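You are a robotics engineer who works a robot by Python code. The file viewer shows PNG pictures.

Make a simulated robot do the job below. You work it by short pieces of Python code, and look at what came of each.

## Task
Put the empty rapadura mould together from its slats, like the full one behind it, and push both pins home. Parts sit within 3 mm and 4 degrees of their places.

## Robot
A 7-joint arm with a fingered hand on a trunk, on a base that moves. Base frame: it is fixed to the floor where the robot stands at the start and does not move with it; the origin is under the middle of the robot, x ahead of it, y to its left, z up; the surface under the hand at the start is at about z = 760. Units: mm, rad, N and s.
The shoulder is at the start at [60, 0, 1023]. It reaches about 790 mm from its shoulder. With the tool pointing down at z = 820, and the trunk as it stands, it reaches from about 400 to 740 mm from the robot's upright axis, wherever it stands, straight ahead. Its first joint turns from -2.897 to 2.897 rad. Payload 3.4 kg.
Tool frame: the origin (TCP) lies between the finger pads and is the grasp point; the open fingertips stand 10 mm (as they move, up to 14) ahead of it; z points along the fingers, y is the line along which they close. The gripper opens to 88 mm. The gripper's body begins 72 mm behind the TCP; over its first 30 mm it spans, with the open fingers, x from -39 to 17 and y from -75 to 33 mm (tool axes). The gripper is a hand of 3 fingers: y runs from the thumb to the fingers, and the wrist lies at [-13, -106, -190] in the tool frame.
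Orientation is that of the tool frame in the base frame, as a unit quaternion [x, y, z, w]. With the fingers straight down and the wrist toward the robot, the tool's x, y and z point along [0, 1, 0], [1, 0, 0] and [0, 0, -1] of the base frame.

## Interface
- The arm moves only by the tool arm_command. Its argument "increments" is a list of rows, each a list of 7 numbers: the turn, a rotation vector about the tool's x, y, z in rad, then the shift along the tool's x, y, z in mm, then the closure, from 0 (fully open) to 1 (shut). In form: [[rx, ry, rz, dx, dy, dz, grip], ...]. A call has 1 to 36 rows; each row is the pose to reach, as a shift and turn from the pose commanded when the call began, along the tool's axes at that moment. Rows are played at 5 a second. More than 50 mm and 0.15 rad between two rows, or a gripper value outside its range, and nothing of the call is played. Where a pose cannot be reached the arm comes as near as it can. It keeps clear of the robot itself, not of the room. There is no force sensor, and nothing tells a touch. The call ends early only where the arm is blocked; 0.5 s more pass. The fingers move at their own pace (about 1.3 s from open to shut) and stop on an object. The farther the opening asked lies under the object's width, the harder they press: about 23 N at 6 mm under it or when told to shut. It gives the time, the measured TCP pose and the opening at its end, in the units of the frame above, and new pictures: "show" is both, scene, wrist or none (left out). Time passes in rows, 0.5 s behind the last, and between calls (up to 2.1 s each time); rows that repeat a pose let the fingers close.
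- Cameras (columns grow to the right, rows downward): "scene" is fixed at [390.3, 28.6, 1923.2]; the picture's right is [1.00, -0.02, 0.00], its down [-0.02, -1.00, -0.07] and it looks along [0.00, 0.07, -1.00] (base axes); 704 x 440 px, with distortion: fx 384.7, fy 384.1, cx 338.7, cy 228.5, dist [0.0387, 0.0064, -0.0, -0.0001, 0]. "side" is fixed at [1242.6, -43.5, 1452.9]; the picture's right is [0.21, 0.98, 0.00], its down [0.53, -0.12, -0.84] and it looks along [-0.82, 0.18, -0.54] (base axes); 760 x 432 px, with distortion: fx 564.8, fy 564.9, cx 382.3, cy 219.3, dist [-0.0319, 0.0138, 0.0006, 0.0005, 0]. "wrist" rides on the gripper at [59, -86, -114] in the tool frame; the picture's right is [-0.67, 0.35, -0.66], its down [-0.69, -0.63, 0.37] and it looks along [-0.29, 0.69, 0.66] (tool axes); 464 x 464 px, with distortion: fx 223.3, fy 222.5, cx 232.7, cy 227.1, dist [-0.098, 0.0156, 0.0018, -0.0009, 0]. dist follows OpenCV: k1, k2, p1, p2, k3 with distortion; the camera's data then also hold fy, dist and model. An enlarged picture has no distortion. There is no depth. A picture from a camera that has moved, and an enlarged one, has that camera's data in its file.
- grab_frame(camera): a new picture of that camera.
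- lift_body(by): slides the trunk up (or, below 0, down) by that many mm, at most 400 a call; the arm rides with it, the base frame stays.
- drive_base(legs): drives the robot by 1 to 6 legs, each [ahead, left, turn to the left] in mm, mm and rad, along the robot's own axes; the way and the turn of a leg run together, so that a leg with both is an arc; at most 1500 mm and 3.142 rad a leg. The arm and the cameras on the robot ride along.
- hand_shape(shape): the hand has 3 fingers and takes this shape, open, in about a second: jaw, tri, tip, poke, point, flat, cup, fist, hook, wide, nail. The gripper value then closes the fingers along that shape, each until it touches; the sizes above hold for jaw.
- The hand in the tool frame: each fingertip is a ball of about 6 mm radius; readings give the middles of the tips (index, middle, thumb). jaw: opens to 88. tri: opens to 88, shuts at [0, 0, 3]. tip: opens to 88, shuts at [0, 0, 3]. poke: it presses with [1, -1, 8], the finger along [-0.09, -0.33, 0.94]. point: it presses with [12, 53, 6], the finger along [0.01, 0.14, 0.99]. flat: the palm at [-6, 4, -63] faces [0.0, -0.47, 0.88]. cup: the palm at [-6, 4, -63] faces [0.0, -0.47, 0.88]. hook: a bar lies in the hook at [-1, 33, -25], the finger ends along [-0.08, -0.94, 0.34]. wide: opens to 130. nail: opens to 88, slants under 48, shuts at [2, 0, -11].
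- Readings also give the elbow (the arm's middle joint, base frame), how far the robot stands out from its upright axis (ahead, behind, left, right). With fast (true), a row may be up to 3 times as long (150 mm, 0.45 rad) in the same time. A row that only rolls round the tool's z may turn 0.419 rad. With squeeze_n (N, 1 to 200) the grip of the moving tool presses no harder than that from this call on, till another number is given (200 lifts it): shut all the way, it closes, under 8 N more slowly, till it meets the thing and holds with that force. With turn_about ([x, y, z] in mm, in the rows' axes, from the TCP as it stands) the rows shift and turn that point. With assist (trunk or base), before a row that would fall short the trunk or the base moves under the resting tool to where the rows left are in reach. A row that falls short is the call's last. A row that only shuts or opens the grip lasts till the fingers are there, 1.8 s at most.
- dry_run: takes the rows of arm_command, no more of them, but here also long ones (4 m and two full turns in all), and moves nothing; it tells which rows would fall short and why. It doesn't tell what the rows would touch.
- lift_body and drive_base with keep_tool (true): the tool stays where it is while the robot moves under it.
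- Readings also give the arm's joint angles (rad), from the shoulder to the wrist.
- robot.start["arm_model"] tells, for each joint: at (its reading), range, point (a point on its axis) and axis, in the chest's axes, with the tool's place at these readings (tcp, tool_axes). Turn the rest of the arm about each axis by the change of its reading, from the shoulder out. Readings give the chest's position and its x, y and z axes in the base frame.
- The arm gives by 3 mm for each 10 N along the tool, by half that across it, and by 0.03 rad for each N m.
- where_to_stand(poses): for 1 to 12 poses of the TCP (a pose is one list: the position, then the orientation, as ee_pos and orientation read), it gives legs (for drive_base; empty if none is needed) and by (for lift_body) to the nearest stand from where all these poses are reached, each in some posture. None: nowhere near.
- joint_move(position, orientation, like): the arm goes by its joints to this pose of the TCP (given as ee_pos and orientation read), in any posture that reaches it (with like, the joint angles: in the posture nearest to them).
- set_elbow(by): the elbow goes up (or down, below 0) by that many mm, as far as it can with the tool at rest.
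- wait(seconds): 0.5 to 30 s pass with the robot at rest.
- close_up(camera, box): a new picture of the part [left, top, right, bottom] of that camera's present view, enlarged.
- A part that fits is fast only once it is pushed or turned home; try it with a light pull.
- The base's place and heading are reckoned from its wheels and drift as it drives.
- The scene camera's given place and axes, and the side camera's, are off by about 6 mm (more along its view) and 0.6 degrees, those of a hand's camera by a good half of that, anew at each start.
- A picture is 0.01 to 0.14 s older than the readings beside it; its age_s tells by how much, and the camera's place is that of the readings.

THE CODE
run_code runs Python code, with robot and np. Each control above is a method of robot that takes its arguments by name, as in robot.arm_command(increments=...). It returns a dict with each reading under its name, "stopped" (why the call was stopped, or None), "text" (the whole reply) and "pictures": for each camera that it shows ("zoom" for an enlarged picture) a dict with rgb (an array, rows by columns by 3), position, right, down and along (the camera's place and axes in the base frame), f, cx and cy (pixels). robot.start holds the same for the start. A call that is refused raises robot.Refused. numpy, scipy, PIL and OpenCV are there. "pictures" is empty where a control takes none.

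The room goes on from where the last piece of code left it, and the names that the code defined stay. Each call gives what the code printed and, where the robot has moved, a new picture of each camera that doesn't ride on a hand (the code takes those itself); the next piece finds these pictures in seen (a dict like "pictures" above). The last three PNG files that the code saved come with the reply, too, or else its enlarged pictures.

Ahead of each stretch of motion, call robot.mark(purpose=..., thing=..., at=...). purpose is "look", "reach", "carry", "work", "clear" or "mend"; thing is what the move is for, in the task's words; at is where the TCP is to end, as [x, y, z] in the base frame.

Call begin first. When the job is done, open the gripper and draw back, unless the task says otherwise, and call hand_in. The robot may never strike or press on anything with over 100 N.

Request:
begin()

```text
The code runs in /workdir/runs/start0.
clock: 0.0
ee_pos: [479.8, -163.7, 1090.0]
orientation: [0.707, 0.707, 0.001, -0.001]
grip_width: 87.6
shape: jaw
fingertips: [[4.2, 49.1, 2.0], [-9.3, 49.7, 3.2], [-0.5, -49.3, 0.9]]
joint angles: [0.33, 0.051, -0.192, 1.635, 0.398, 0.916, -0.675]
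elbow: [99.9, -21.4, 1280.5]
trunk travel left (down, up): [-496.0, 94.0]
robot x, y, heading: [0.0, 0.4, 0.002]
stands out: [542.0, 245.0, 237.0, 236.0]
chest position: [-0.7, 0.6, 1022.6]
chest axes: [[1.0, 0.0, 0.0004], [0.0, 1.0, -0.0003], [-0.0004, 0.0003, 1.0]]
at 0 s; pictures: scene, side
```

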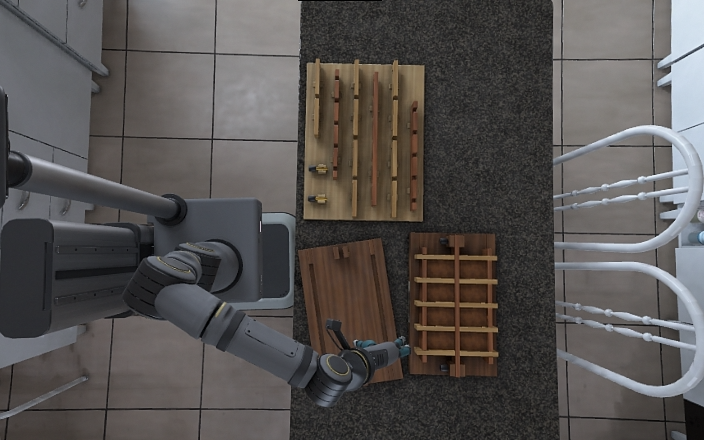

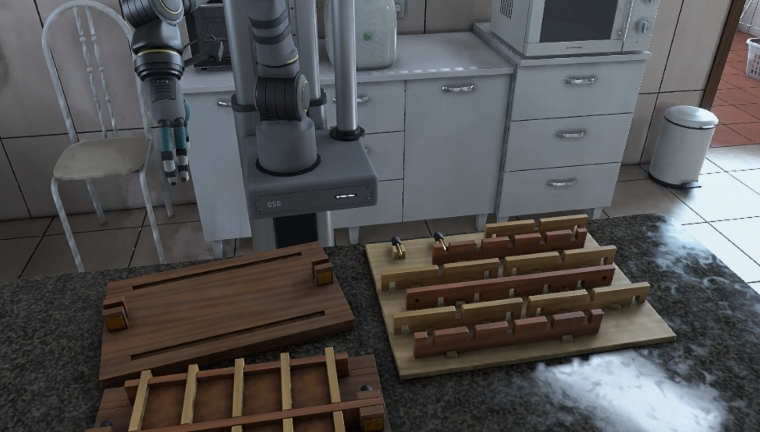

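```python
import json
print({k:v for k,v in robot.start.items() if k not in ('pictures','text')})
from PIL import Image
def save(p,name):
    Image.fromarray(np.asarray(p['rgb']).astype(np.uint8)).save(name)
def zoom(cam,box,name=None):
    r=robot.close_up(camera=cam,box=box)
    p=r['pictures']['zoom']
    if name: save(p,name)
    return p
z1=zoom('scene',[290,50,440,230],'z1.png')
z2=zoom('scene',[290,225,410,390],'z2.png')
z3=zoom('scene',[400,225,510,390],'z3.png')
for z in (z1,z2,z3): print({k:(v if k!='rgb' else v.shape) for k,v in z.items()})
```

```text
{'stopped': None, 'clock': 0.0, 'ee_pos': [479.8, -163.7, 1090.0], 'orientation': [0.707, 0.707, 0.001, -0.001], 'grip_width': 87.6, 'shape': 'jaw', 'fingertips': [[4.2, 49.1, 2.0], [-9.3, 49.7, 3.2], [-0.5, -49.3, 0.9]], 'joint angles': [0.33, 0.051, -0.192, 1.635, 0.398, 0.916, -0.675], 'elbow': [99.9, -21.4, 1280.5], 'trunk travel left (down, up)': [-496.0, 94.0], 'robot x, y, heading': [0.0, 0.4, 0.002], 'stands out': [542.0, 245.0, 237.0, 236.0], 'chest position': [-0.7, 0.6, 1022.6], 'chest axes': [[1.0, 0.0, 0.0004], [0.0, 1.0, -0.0003], [-0.0004, 0.0003, 1.0]], 'arm_model': {'at': [0.32969, 0.05061, -0.19181, 1.6352, 0.39811, 0.91577, -0.67544], 'range': [[-2.86234, 2.86234], [-1.46608, 2.05949], [-2.56563, 2.56563], [0.03491, 2.56563], [-2.86234, 2.86234], [-2.00713, 2.00713], [-3.00197, 3.00197]], 'point': [[60.4, -0.3, -153.2], [60.4, -0.3, 0.3], [64.2, -1.6, 78.3], [102.7, -21.7, 258.6], [191.8, -72.7, 281.3], [373.6, -177.4, 257.1], [415.7, -177.3, 201.2]], 'axis': [[-0.0004, 0.0003, -1.0], [0.3238, 0.9461, 0.0001], [0.0483, -0.0167, 0.9987], [0.498, 0.8671, -0.0096], [0.8609, -0.4958, -0.1144], [0.4994, 0.7804, 0.3763], [0.6015, 0.0003, -0.7988]], 'slides': [False, False, False, False, False, False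, False], 'tcp': [479.5, -164.6, 67.3], 'tool_axes': [[-0.0001, 1.0, 0.0003], [1.0, 0.0001, -0.0003], [-0.0003, 0.0003, -1.0]]}}
{'position': array([ 390.3,   28.6, 1923.2]), 'right': array([ 0.9997, -0.0225,  0.    ]), 'down': array([-0.0225, -0.9976, -0.0658]), 'along': array([ 0.0015,  0.0658, -0.9978]), 'f': 950.4, 'cx': 287.2, 'cy': 437.9, 'age_s': 0.088, 'rgb': (442, 704, 3)}
{'position': array([ 390.3,   28.6, 1923.2]), 'right': array([ 0.9997, -0.0225,  0.    ]), 'down': array([-0.0225, -0.9976, -0.0658]), 'along': array([ 0.0015,  0.0658, -0.9978]), 'f': 1035.0, 'cx': 321.6, 'cy': 9.3, 'age_s': 0.088, 'rgb': (442, 704, 3)}
{'position': array([ 390.3,   28.6, 1923.2]), 'right': array([ 0.9997, -0.0225,  0.    ]), 'down': array([-0.0225, -0.9976, -0.0658]), 'along': array([ 0.0015,  0.0658, -0.9978]), 'f': 1035.6, 'cx': 41.2, 'cy': 9.3, 'age_s': 0.088, 'rgb': (442, 704, 3)}
at 0 s; pictures: z1.png, z2.png, z3.png
```

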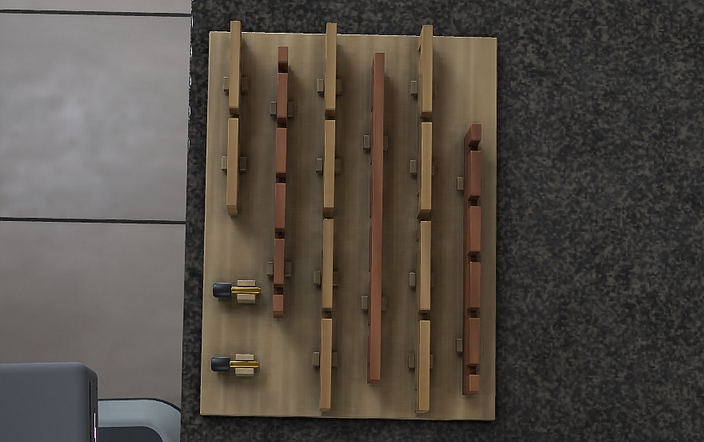

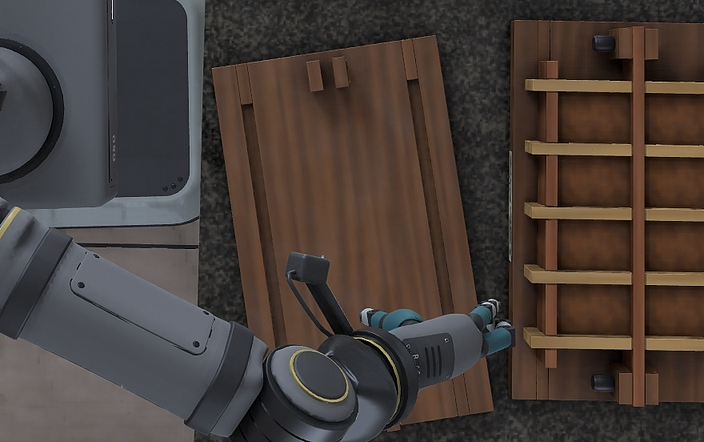

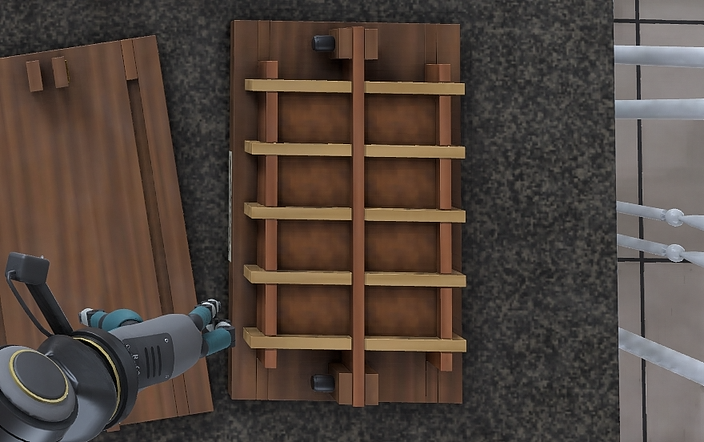

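```python
s1=zoom('side',[360,200,690,390],'z1.png')
s2=zoom('side',[90,230,370,400],'z2.png')
s3=zoom('side',[80,330,400,432],'z3.png')
```

```text
at 0 s; pictures: z1.png, z2.png, z3.png
```

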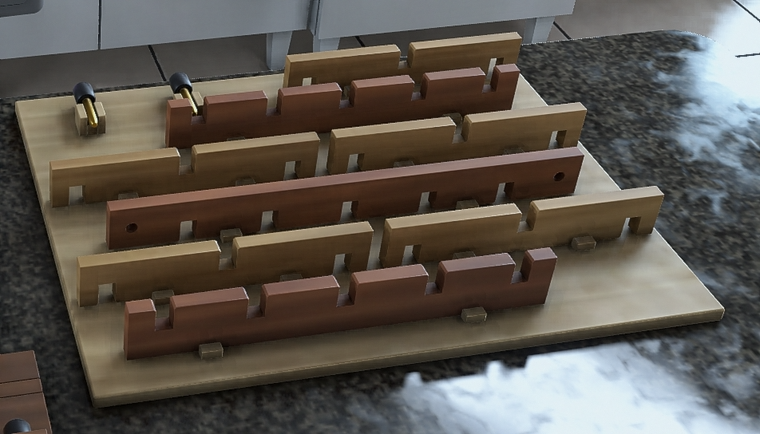

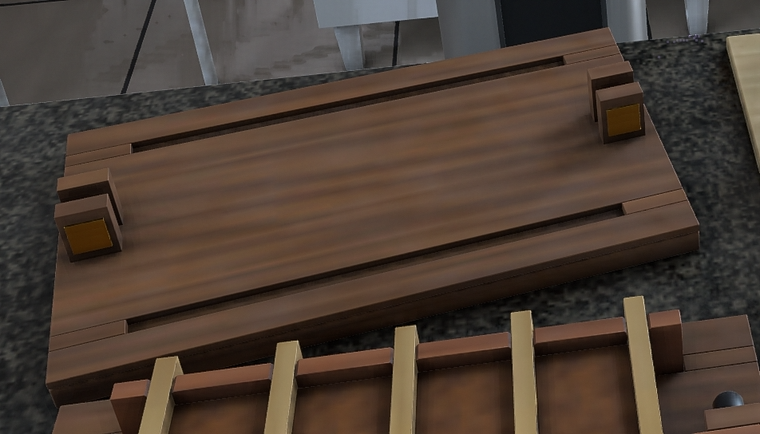

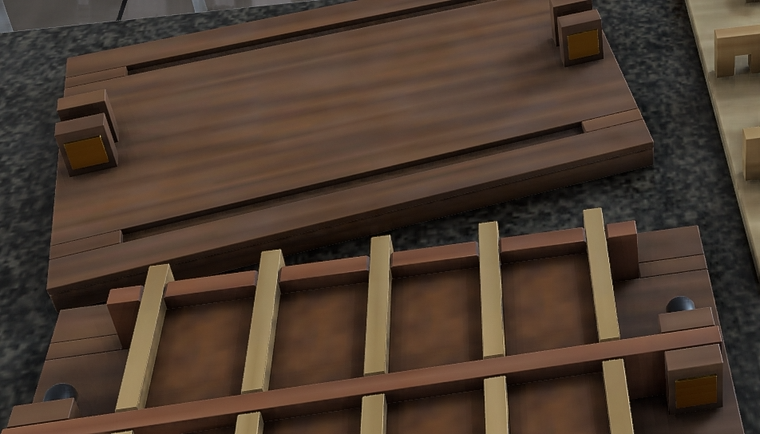

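```python
import cv2
def cam_of(p):
    return dict(pos=np.array(p['position'],float),R=np.array([p['right'],p['down'],p['along']],float),f=p['f'],cx=p['cx'],cy=p['cy'])
def mosaic(cam,box,tile,F):
    # virtual pinhole with focal F, principal point 0,0 -> offset
    l,t,r,b=box; tw,th=tile
    ps=[]
    ys=np.arange(t,b,th*0.9); xs=np.arange(l,r,tw*0.9)
    W,H={'scene':(704,440),'side':(760,432),'wrist':(464,464)}[cam]
    for y in ys:
        for x in xs:
            x0=min(x,W-tw); y0=min(y,H-th)
            ps.append(zoom(cam,[int(x0),int(y0),int(x0)+tw,int(y0)+th]))
    lo=np.min([[(0-p['cx'])/p['f'],(0-p['cy'])/p['f']] for p in ps],0)
    hi=np.max([[(p['rgb'].shape[1]-p['cx'])/p['f'],(p['rgb'].shape[0]-p['cy'])/p['f']] for p in ps],0)
    cx,cy=-lo*F; w,h=((hi-lo)*F).astype(int)
    acc=np.zeros((h,w,3),np.float32); wt=np.zeros((h,w),np.float32)
    for p in ps:
        s=F/p['f']
        M=np.array([[s,0,cx-s*p['cx']],[0,s,cy-s*p['cy']]])
        im=p['rgb'].astype(np.float32)
        hh,ww=im.shape[:2]
        m=np.minimum(np.minimum(np.arange(ww),np.arange(ww)[::-1])[None,:],np.minimum(np.arange(hh),np.arange(hh)[::-1])[:,None]).astype(np.float32)
        m=np.clip(m-1,0,20)
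        a=cv2.warpAffine(im,M,(w,h),flags=cv2.INTER_CUBIC); mm=cv2.warpAffine(m,M,(w,h))
        acc+=a*mm[...,None]; wt+=mm
    out=dict(ps[0]); out.update(rgb=np.clip(acc/np.maximum(wt,1e-6)[...,None],0,255).astype(np.uint8),f=F,cx=cx,cy=cy)
    return out,ps
S0,ps=mosaic('scene',[285,45,500,380],(117,73),2310)
print(S0['rgb'].shape,S0['cx'],S0['cy'],[round(p['f']) for p in ps])
D0,ps=mosaic('side',[80,195,680,425],(126,72),3390)
print(D0['rgb'].shape,D0['cx'],D0['cy'],[round(p['f']) for p in ps])
save(S0,'S0.png'); save(D0,'D0.png')
```

```text
(2359, 1940, 3) 321.9105778775193 1097.0811113022537 [2325, 2342, 2333, 2319, 2327, 2330, 2317, 2327, 2338, 2317, 2327, 2338, 2322, 2333, 2330, 2328, 2343, 2338]
(1443, 4132, 3) 1836.4323675123856 150.89956777524316 [3349, 3388, 3406, 3397, 3368, 3332, 3347, 3384, 3399, 3391, 3364, 3327, 3338, 3364, 3387, 3376, 3357, 3323, 3330, 3353, 3376, 3361, 3342, 3321]
at 0 s; pictures: none, as the robot has not moved
```

```python
from PIL import ImageDraw
def crop(p,box,name,scale=1,gamma=0.75,grid=50,pts=None,lines=None):
    l,t,r,b=[int(v) for v in box]
    im=np.asarray(p['rgb']).astype(np.uint8)
    M=np.array([[scale,0,-l*scale+(scale-1)/2],[0,scale,-t*scale+(scale-1)/2]],float)
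    im=cv2.warpAffine(im,M,(int((r-l)*scale),int((b-t)*scale)),flags=cv2.INTER_CUBIC)
    im=(255*(im/255.)**gamma).astype(np.uint8)
    I=Image.fromarray(im); d=ImageDraw.Draw(I)
    tx=lambda u:((u[0]-l)*scale+(scale-1)/2,(u[1]-t)*scale+(scale-1)/2)
    if grid:
        for x in range((l//grid+1)*grid,r,grid):
            X=tx((x,0))[0]; d.line([(X,0),(X,8)],fill=(255,255,0)); d.text((X+2,8),str(x),fill=(255,255,0))
        for y in range((t//grid+1)*grid,b,grid):
            Y=tx((0,y))[1]; d.line([(0,Y),(8,Y)],fill=(255,255,0)); d.text((10,Y-5),str(y),fill=(255,255,0))
    if pts is not None:
        for u in pts:
            X,Y=tx(u); d.ellipse([X-2,Y-2,X+2,Y+2],outline=(0,255,255))
    if lines is not None:
        for a,c in lines: d.line([tx(a),tx(c)],fill=(0,255,255))
    I.save(name)
crop(S0,[80,60,900,1100],'a.png')
crop(S0,[50,1100,800,2050],'b.png')
crop(S0,[700,1100,1350,2050],'c.png')
```

```text
at 0 s; pictures: a.png, b.png, c.png
```

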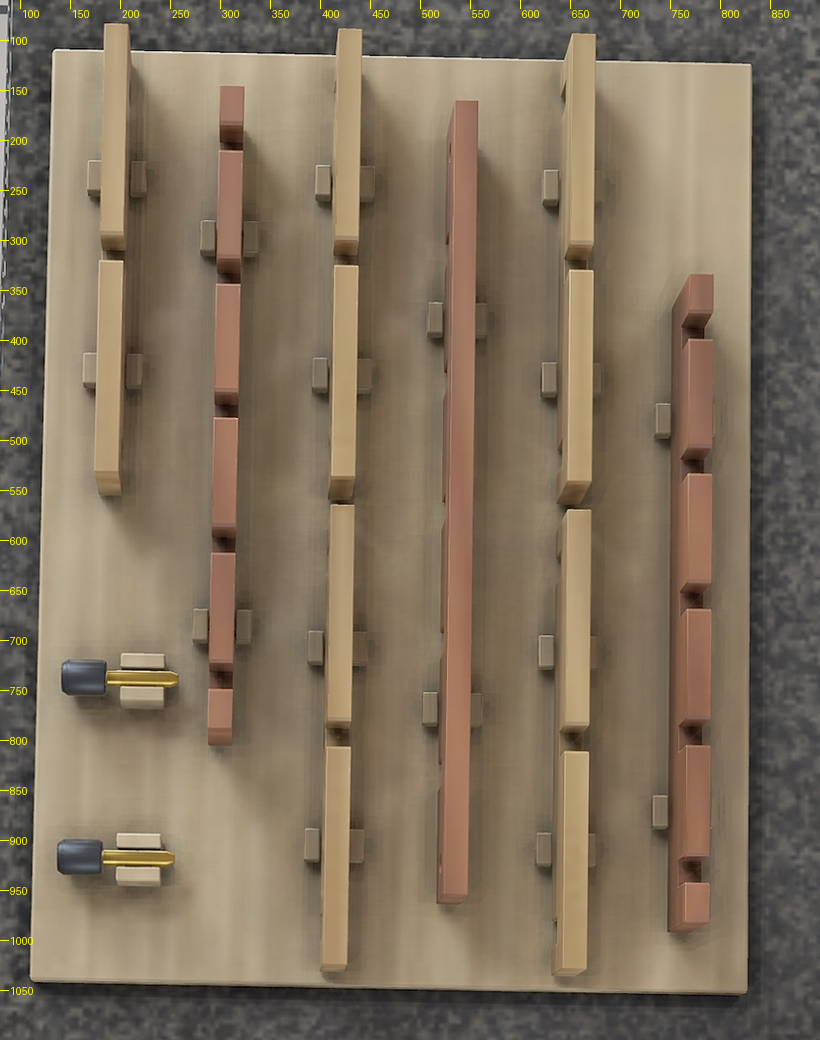

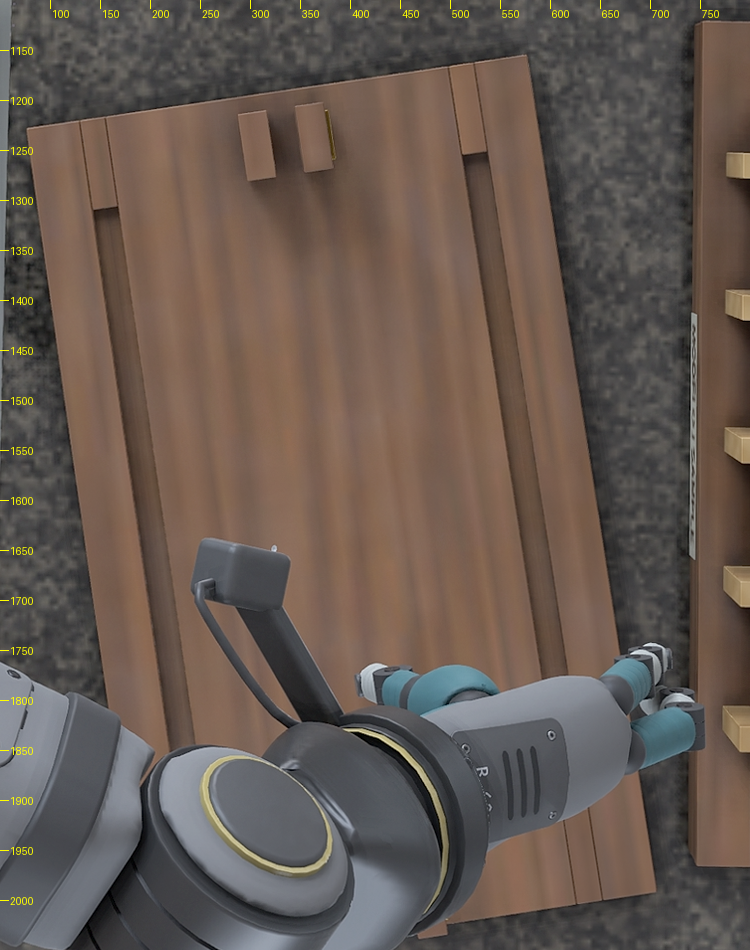

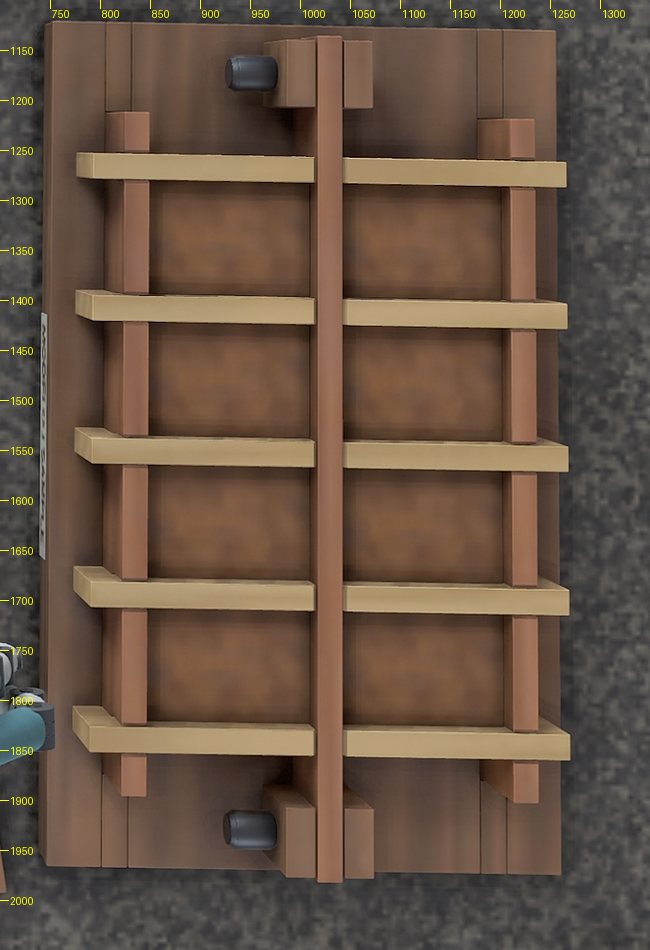

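```python
crop(D0,[1700,200,2800,1200],'a.png',grid=100)
crop(D0,[2600,150,3700,1150],'b.png',grid=100)
crop(D0,[100,350,1750,1443],'c.png',grid=100,scale=0.8)
```

```text
at 0 s; pictures: a.png, b.png, c.png
```

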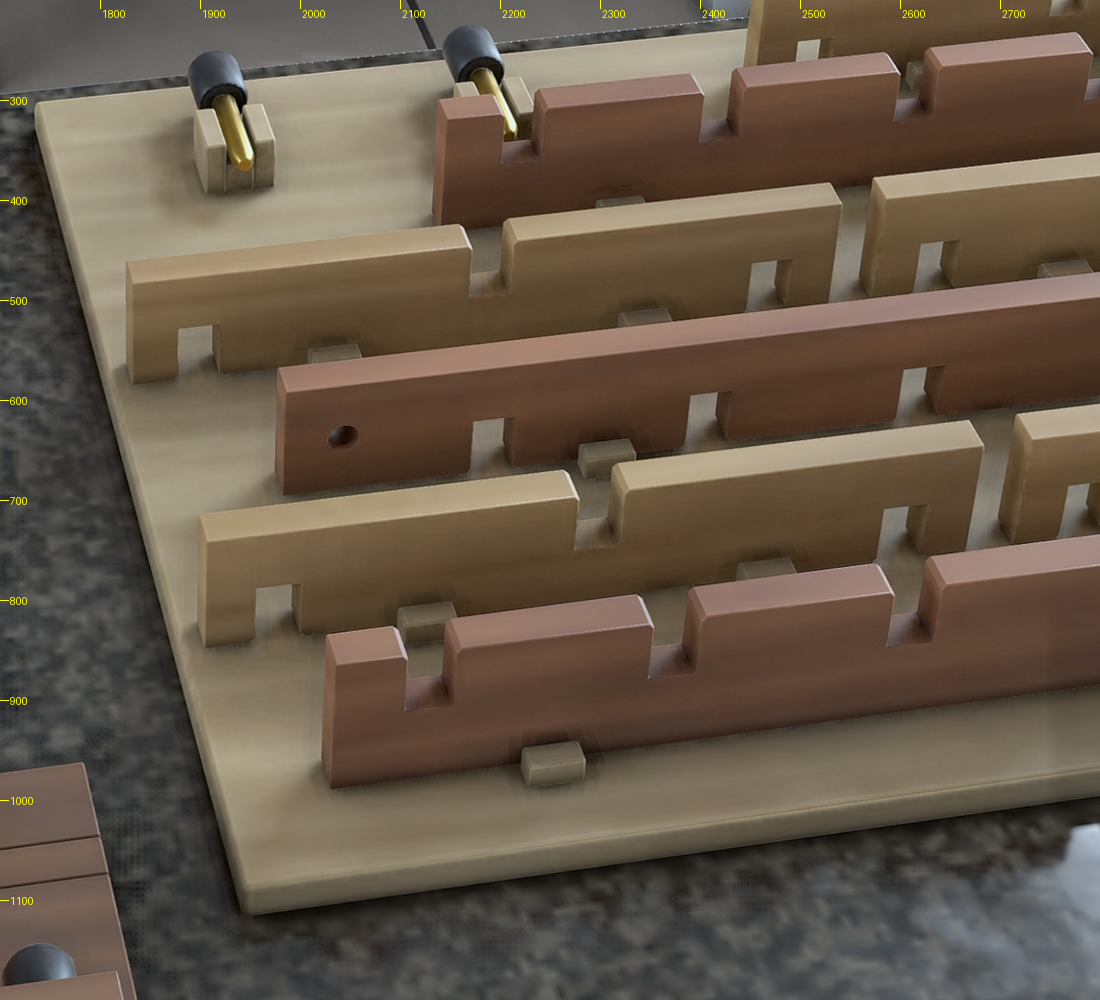

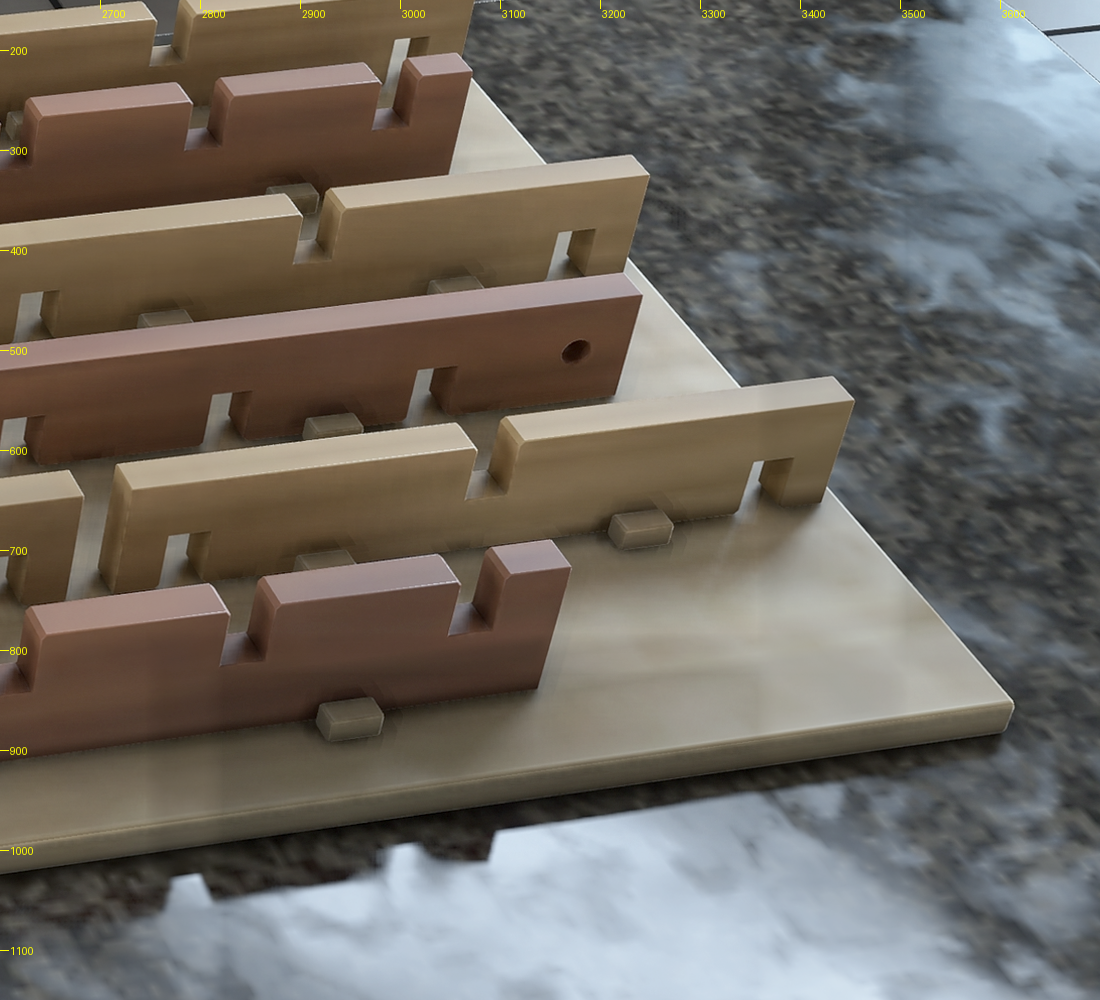

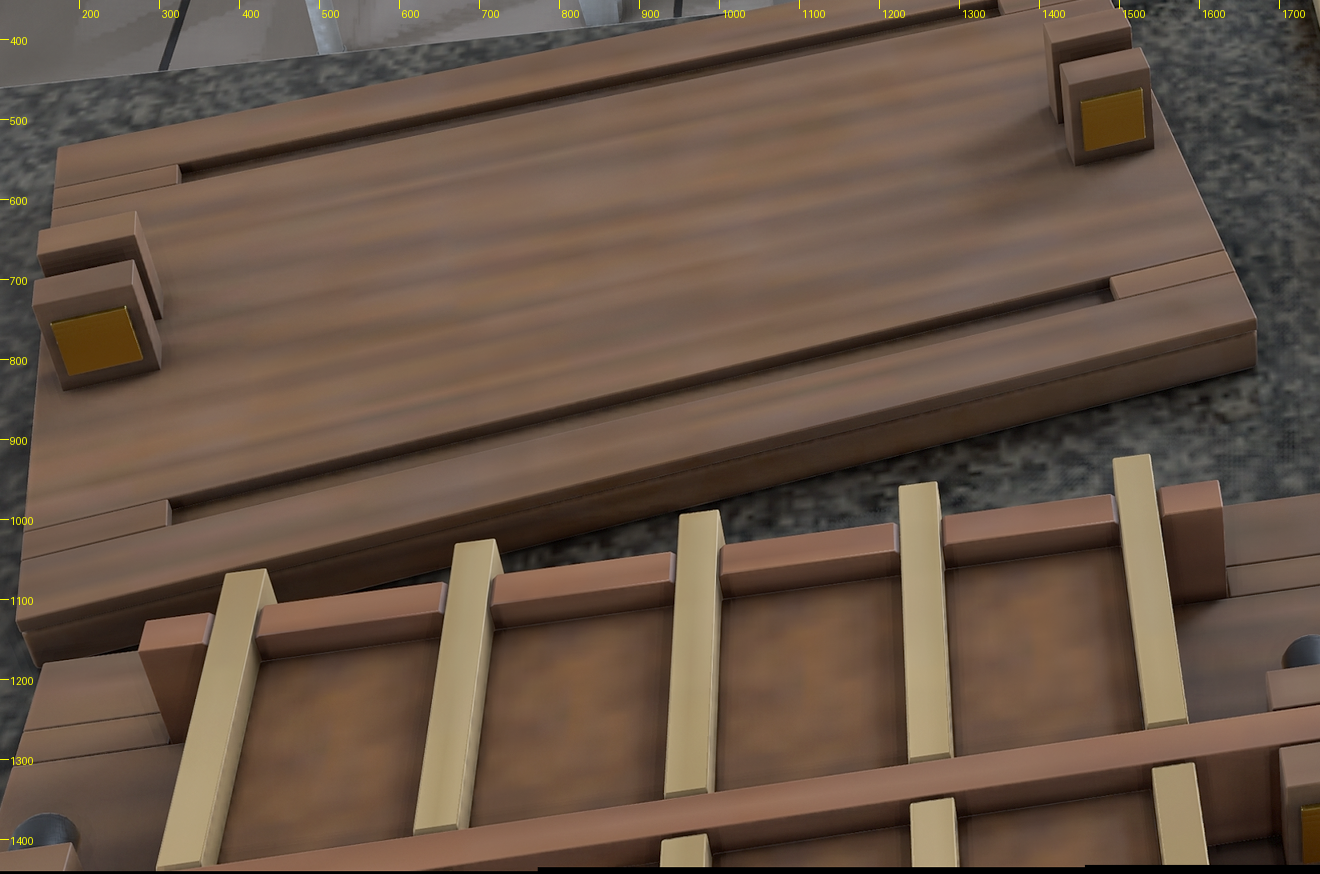

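```python
from scipy.spatial.transform import Rotation as Rot
from scipy.optimize import least_squares
np.set_printoptions(precision=2,suppress=True,linewidth=160)
def orth(R):
    U,_,Vt=np.linalg.svd(R); return U@Vt
cS=cam_of(S0); cD=cam_of(D0); cS['R']=orth(cS['R']); cD['R']=orth(cD['R'])
def proj(c,P):
    Q=(np.asarray(P,float)-c['pos'])@c['R'].T
    return np.stack([Q[...,0]/Q[...,2]*c['f']+c['cx'],Q[...,1]/Q[...,2]*c['f']+c['cy']],-1)
def ray(c,u):
    d=np.array([(u[0]-c['cx'])/c['f'],(u[1]-c['cy'])/c['f'],1.])@c['R']; return d/np.linalg.norm(d)
def tri(obs):
    A=np.zeros((3,3));b=np.zeros(3)
    for c,u in obs:
        d=ray(c,u); M=np.eye(3)-np.outer(d,d); A+=M; b+=M@c['pos']
    P=np.linalg.solve(A,b)
    return P,[proj(c,P)-u for c,u in obs]
def onz(c,u,z):
    d=ray(c,u); return c['pos']+d*(z-c['pos'][2])/d[2]
pairs={
'tray00':((110,1040),(1736,302)),'tray10':((827,1053),(1947,1086)),'tray11':((831,124),(3613,852)),
'base11':((577,1155),(1670,746)),'base10':((706,1992),(120,1125)),
'L2 top +x -y':((788,985),(2033,865)),'L2 top +x +y':((793,335),(3171,716)),
'L2 top -x -y':((763,985),(2027,835)),
'L1 top +x -y':((312,790),(2143,318)),'L1 top +x +y':((324,146),(3072,220)),
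'B top +x -y':((546,955),(1984,591)),'B top +x +y':((558,161),(3242,445)),
'C3a top +x -y':((667,1029),(1908,742)),'C3b top +x +y':((675,95),(3455,551)),
'C2a top +x -y':((426,1026),(1833,483)),'C2b top +x +y':((442,89),(3249,325)),
'post far +y top +x+y':((372,1202),(1536,431)),'post far +y top +x-y':((383,1267),(1434,454)),
'groove far +y end +x':((537,1252),(1496,725)),'groove near +y end +x':((168,1306),(1353,367)),
'pin1 tip':((255,919),(1946,366)),'pin2 tip':((259,740),(2211,333)),
}
for k,(a,b) in pairs.items():
    P,r=tri([(cS,np.array(a)),(cD,np.array(b))]); print(k,P,r)
```

```text
tray00 [285.52 133.2  763.04] [array([-0.61,  6.2 ]), array([ 8.88, -1.07])]
tray10 [646.72 119.27 762.63] [array([-0.6 ,  4.74]), array([ 9.05, -1.23])]
tray11 [665.77 601.32 764.33] [array([-1.45,  3.68]), array([ 6.94, -1.59])]
base11 [517.71  69.27 776.12] [array([-0.53,  6.6 ]), array([11.3 , -1.29])]
base10 [ 569.61 -340.48  773.67] [array([1.73, 9.74]), array([19.4 , -0.39])]
L2 top +x -y [618.63 148.89 809.36] [array([-0.76,  5.15]), array([ 9.43, -1.37])]
L2 top +x +y [632.08 471.53 811.08] [array([-1.21,  3.51]), array([ 6.34, -1.46])]
L2 top -x -y [606.77 149.85 808.6 ] [array([-0.58,  3.91]), array([ 7.09, -1.02])]
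L1 top +x -y [389.92 248.39 811.8 ] [array([-1.06,  6.66]), array([ 9.9 , -1.75])]
L1 top +x +y [402.84 571.13 812.32] [array([-1.47,  5.43]), array([ 7.79, -2.22])]
B top +x -y [502.22 166.23 804.22] [array([-0.87,  6.29]), array([10.39, -1.54])]
B top +x +y [519.31 564.64 805.41] [array([-1.46,  4.55]), array([ 7.29, -1.94])]
C3a top +x -y [560.13 129.11 804.09] [array([-0.68,  5.51]), array([ 9.61, -1.31])]
C3b top +x +y [578.89 598.02 804.94] [array([-1.25,  3.48]), array([ 5.9 , -1.55])]
C2a top +x -y [443.01 133.25 804.16] [array([-0.61,  5.41]), array([ 8.56, -1.12])]
C2b top +x +y [462.4  602.45 805.64] [array([-1.59,  5.27]), array([ 7.95, -2.26])]
post far +y top +x+y [414.46  47.13 816.93] [array([-0.48,  7.47]), array([11.66, -1.11])]
post far +y top +x-y [419.01  15.62 816.72] [array([-0.39,  8.31]), array([13.08, -1.09])]
groove far +y end +x [496.68  21.49 774.76] [array([-0.35,  6.95]), array([11.8 , -1.14])]
groove near +y end +x [313.29  -1.72 775.96] [array([-0.36,  8.36]), array([12.38, -0.87])]
pin1 tip [360.19 190.46 780.07] [array([-0.82,  6.4 ]), array([ 9.51, -1.42])]
pin2 tip [364.1  280.82 782.41] [array([-0.85,  5.16]), array([ 7.58, -1.39])]
at 0 s; pictures: none, as the robot has not moved
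```

```python
W0=robot.grab_frame(camera='wrist')['pictures']['wrist']
print({k:(v if k!='rgb' else v.shape) for k,v in W0.items()})
crop(W0,[0,0,464,464],'a.png',scale=2)
H0D=zoom('side',[115,115,241,187]); crop(H0D,[0,0,760,434],'b.png',scale=1.5)
H0S=zoom('scene',[320,315,437,388]); crop(H0S,[0,0,704,442],'c.png',scale=1.5)
```

```text
{'position': array([ 394.1, -104.4, 1202. ]), 'right': array([ 0.35, -0.67,  0.66]), 'down': array([-0.63, -0.69, -0.37]), 'along': array([ 0.69, -0.29, -0.66]), 'f': 223.3, 'cx': 232.7, 'cy': 227.1, 'fy': 222.5, 'dist': array([-0.1 ,  0.02,  0.  , -0.  ,  0.  ]), 'model': 'radial', 'age_s': 0.05, 'rgb': (464, 464, 3)}
at 0 s; pictures: a.png, b.png, c.png
```

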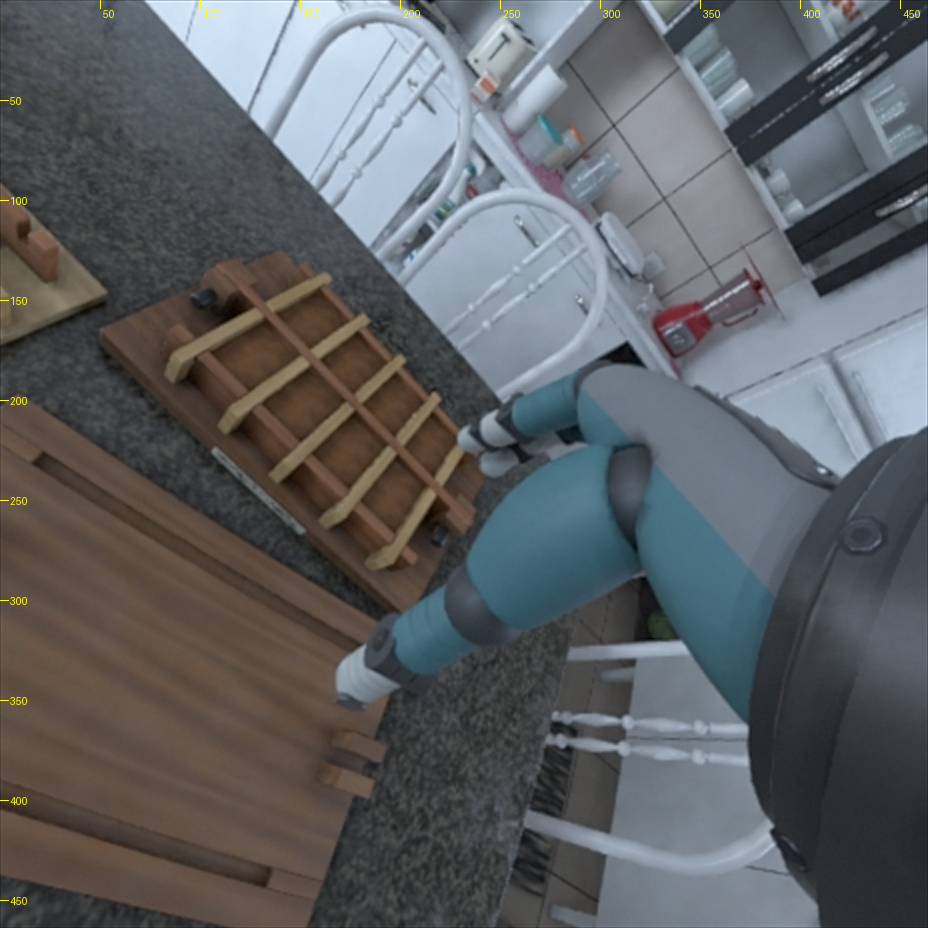

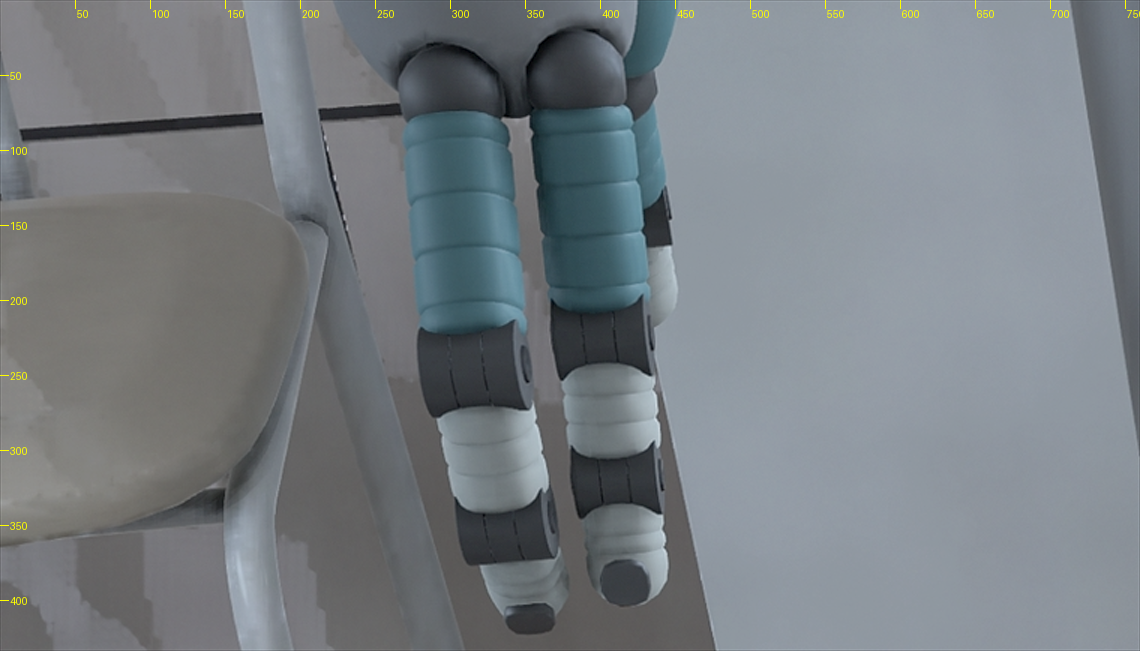

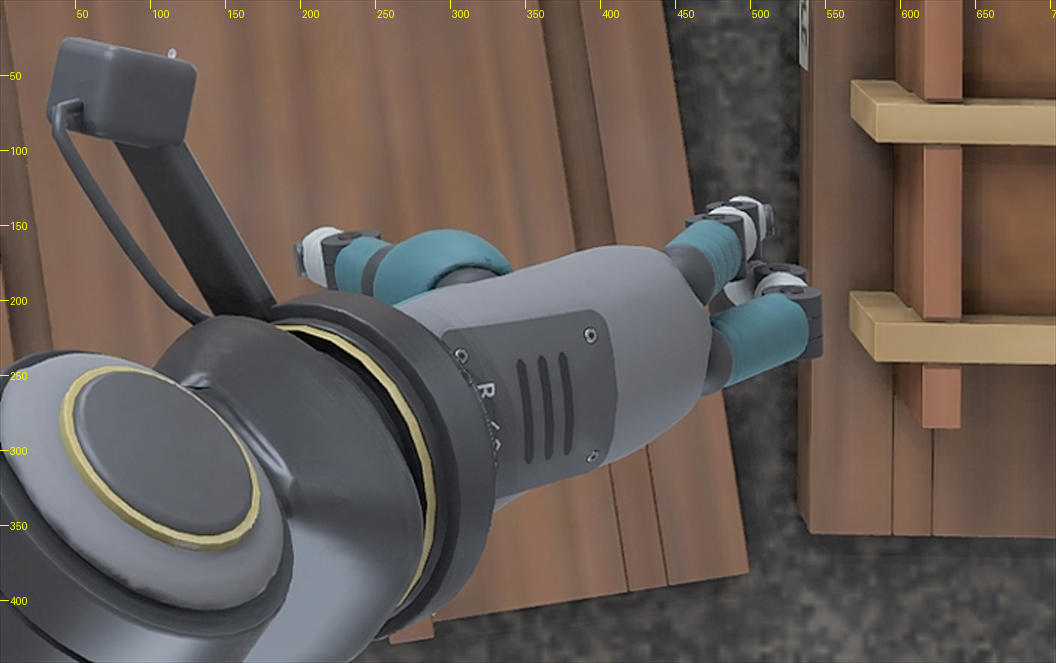

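```python
Wm0,ps=mosaic('wrist',[0,85,235,460],(90,90),1100)
print(Wm0['rgb'].shape,Wm0['cx'],Wm0['cy'],[round(p['f']) for p in ps], ps[0]['rgb'].shape)
crop(Wm0,[0,0,Wm0['rgb'].shape[1],Wm0['rgb'].shape[0]],'a.png',scale=0.5,grid=200)
print(Wm0['position'],Wm0['right'].tolist(),Wm0['down'].tolist(),Wm0['along'].tolist())
print(robot.start['text'])
```

```text
(2201, 1477, 3) 1340.9416581371547 835.848623853211 [872, 1001, 1058, 923, 1059, 1130, 902, 1036, 1105, 870, 942, 997, 879, 876, 920] (464, 464, 3)
[ 394.1 -104.4 1202. ] [0.3484, -0.6693, 0.6562] [-0.6295, -0.6858, -0.3653] [0.6945, -0.2858, -0.6603]
clock: 0.0
ee_pos: [479.8, -163.7, 1090.0]
orientation: [0.707, 0.707, 0.001, -0.001]
grip_width: 87.6
shape: jaw
fingertips: [[4.2, 49.1, 2.0], [-9.3, 49.7, 3.2], [-0.5, -49.3, 0.9]]
joint angles: [0.33, 0.051, -0.192, 1.635, 0.398, 0.916, -0.675]
elbow: [99.9, -21.4, 1280.5]
trunk travel left (down, up): [-496.0, 94.0]
robot x, y, heading: [0.0, 0.4, 0.002]
stands out: [542.0, 245.0, 237.0, 236.0]
chest position: [-0.7, 0.6, 1022.6]
chest axes: [[1.0, 0.0, 0.0004], [0.0, 1.0, -0.0003], [-0.0004, 0.0003, 1.0]]
at 0 s; pictures: a.png
```

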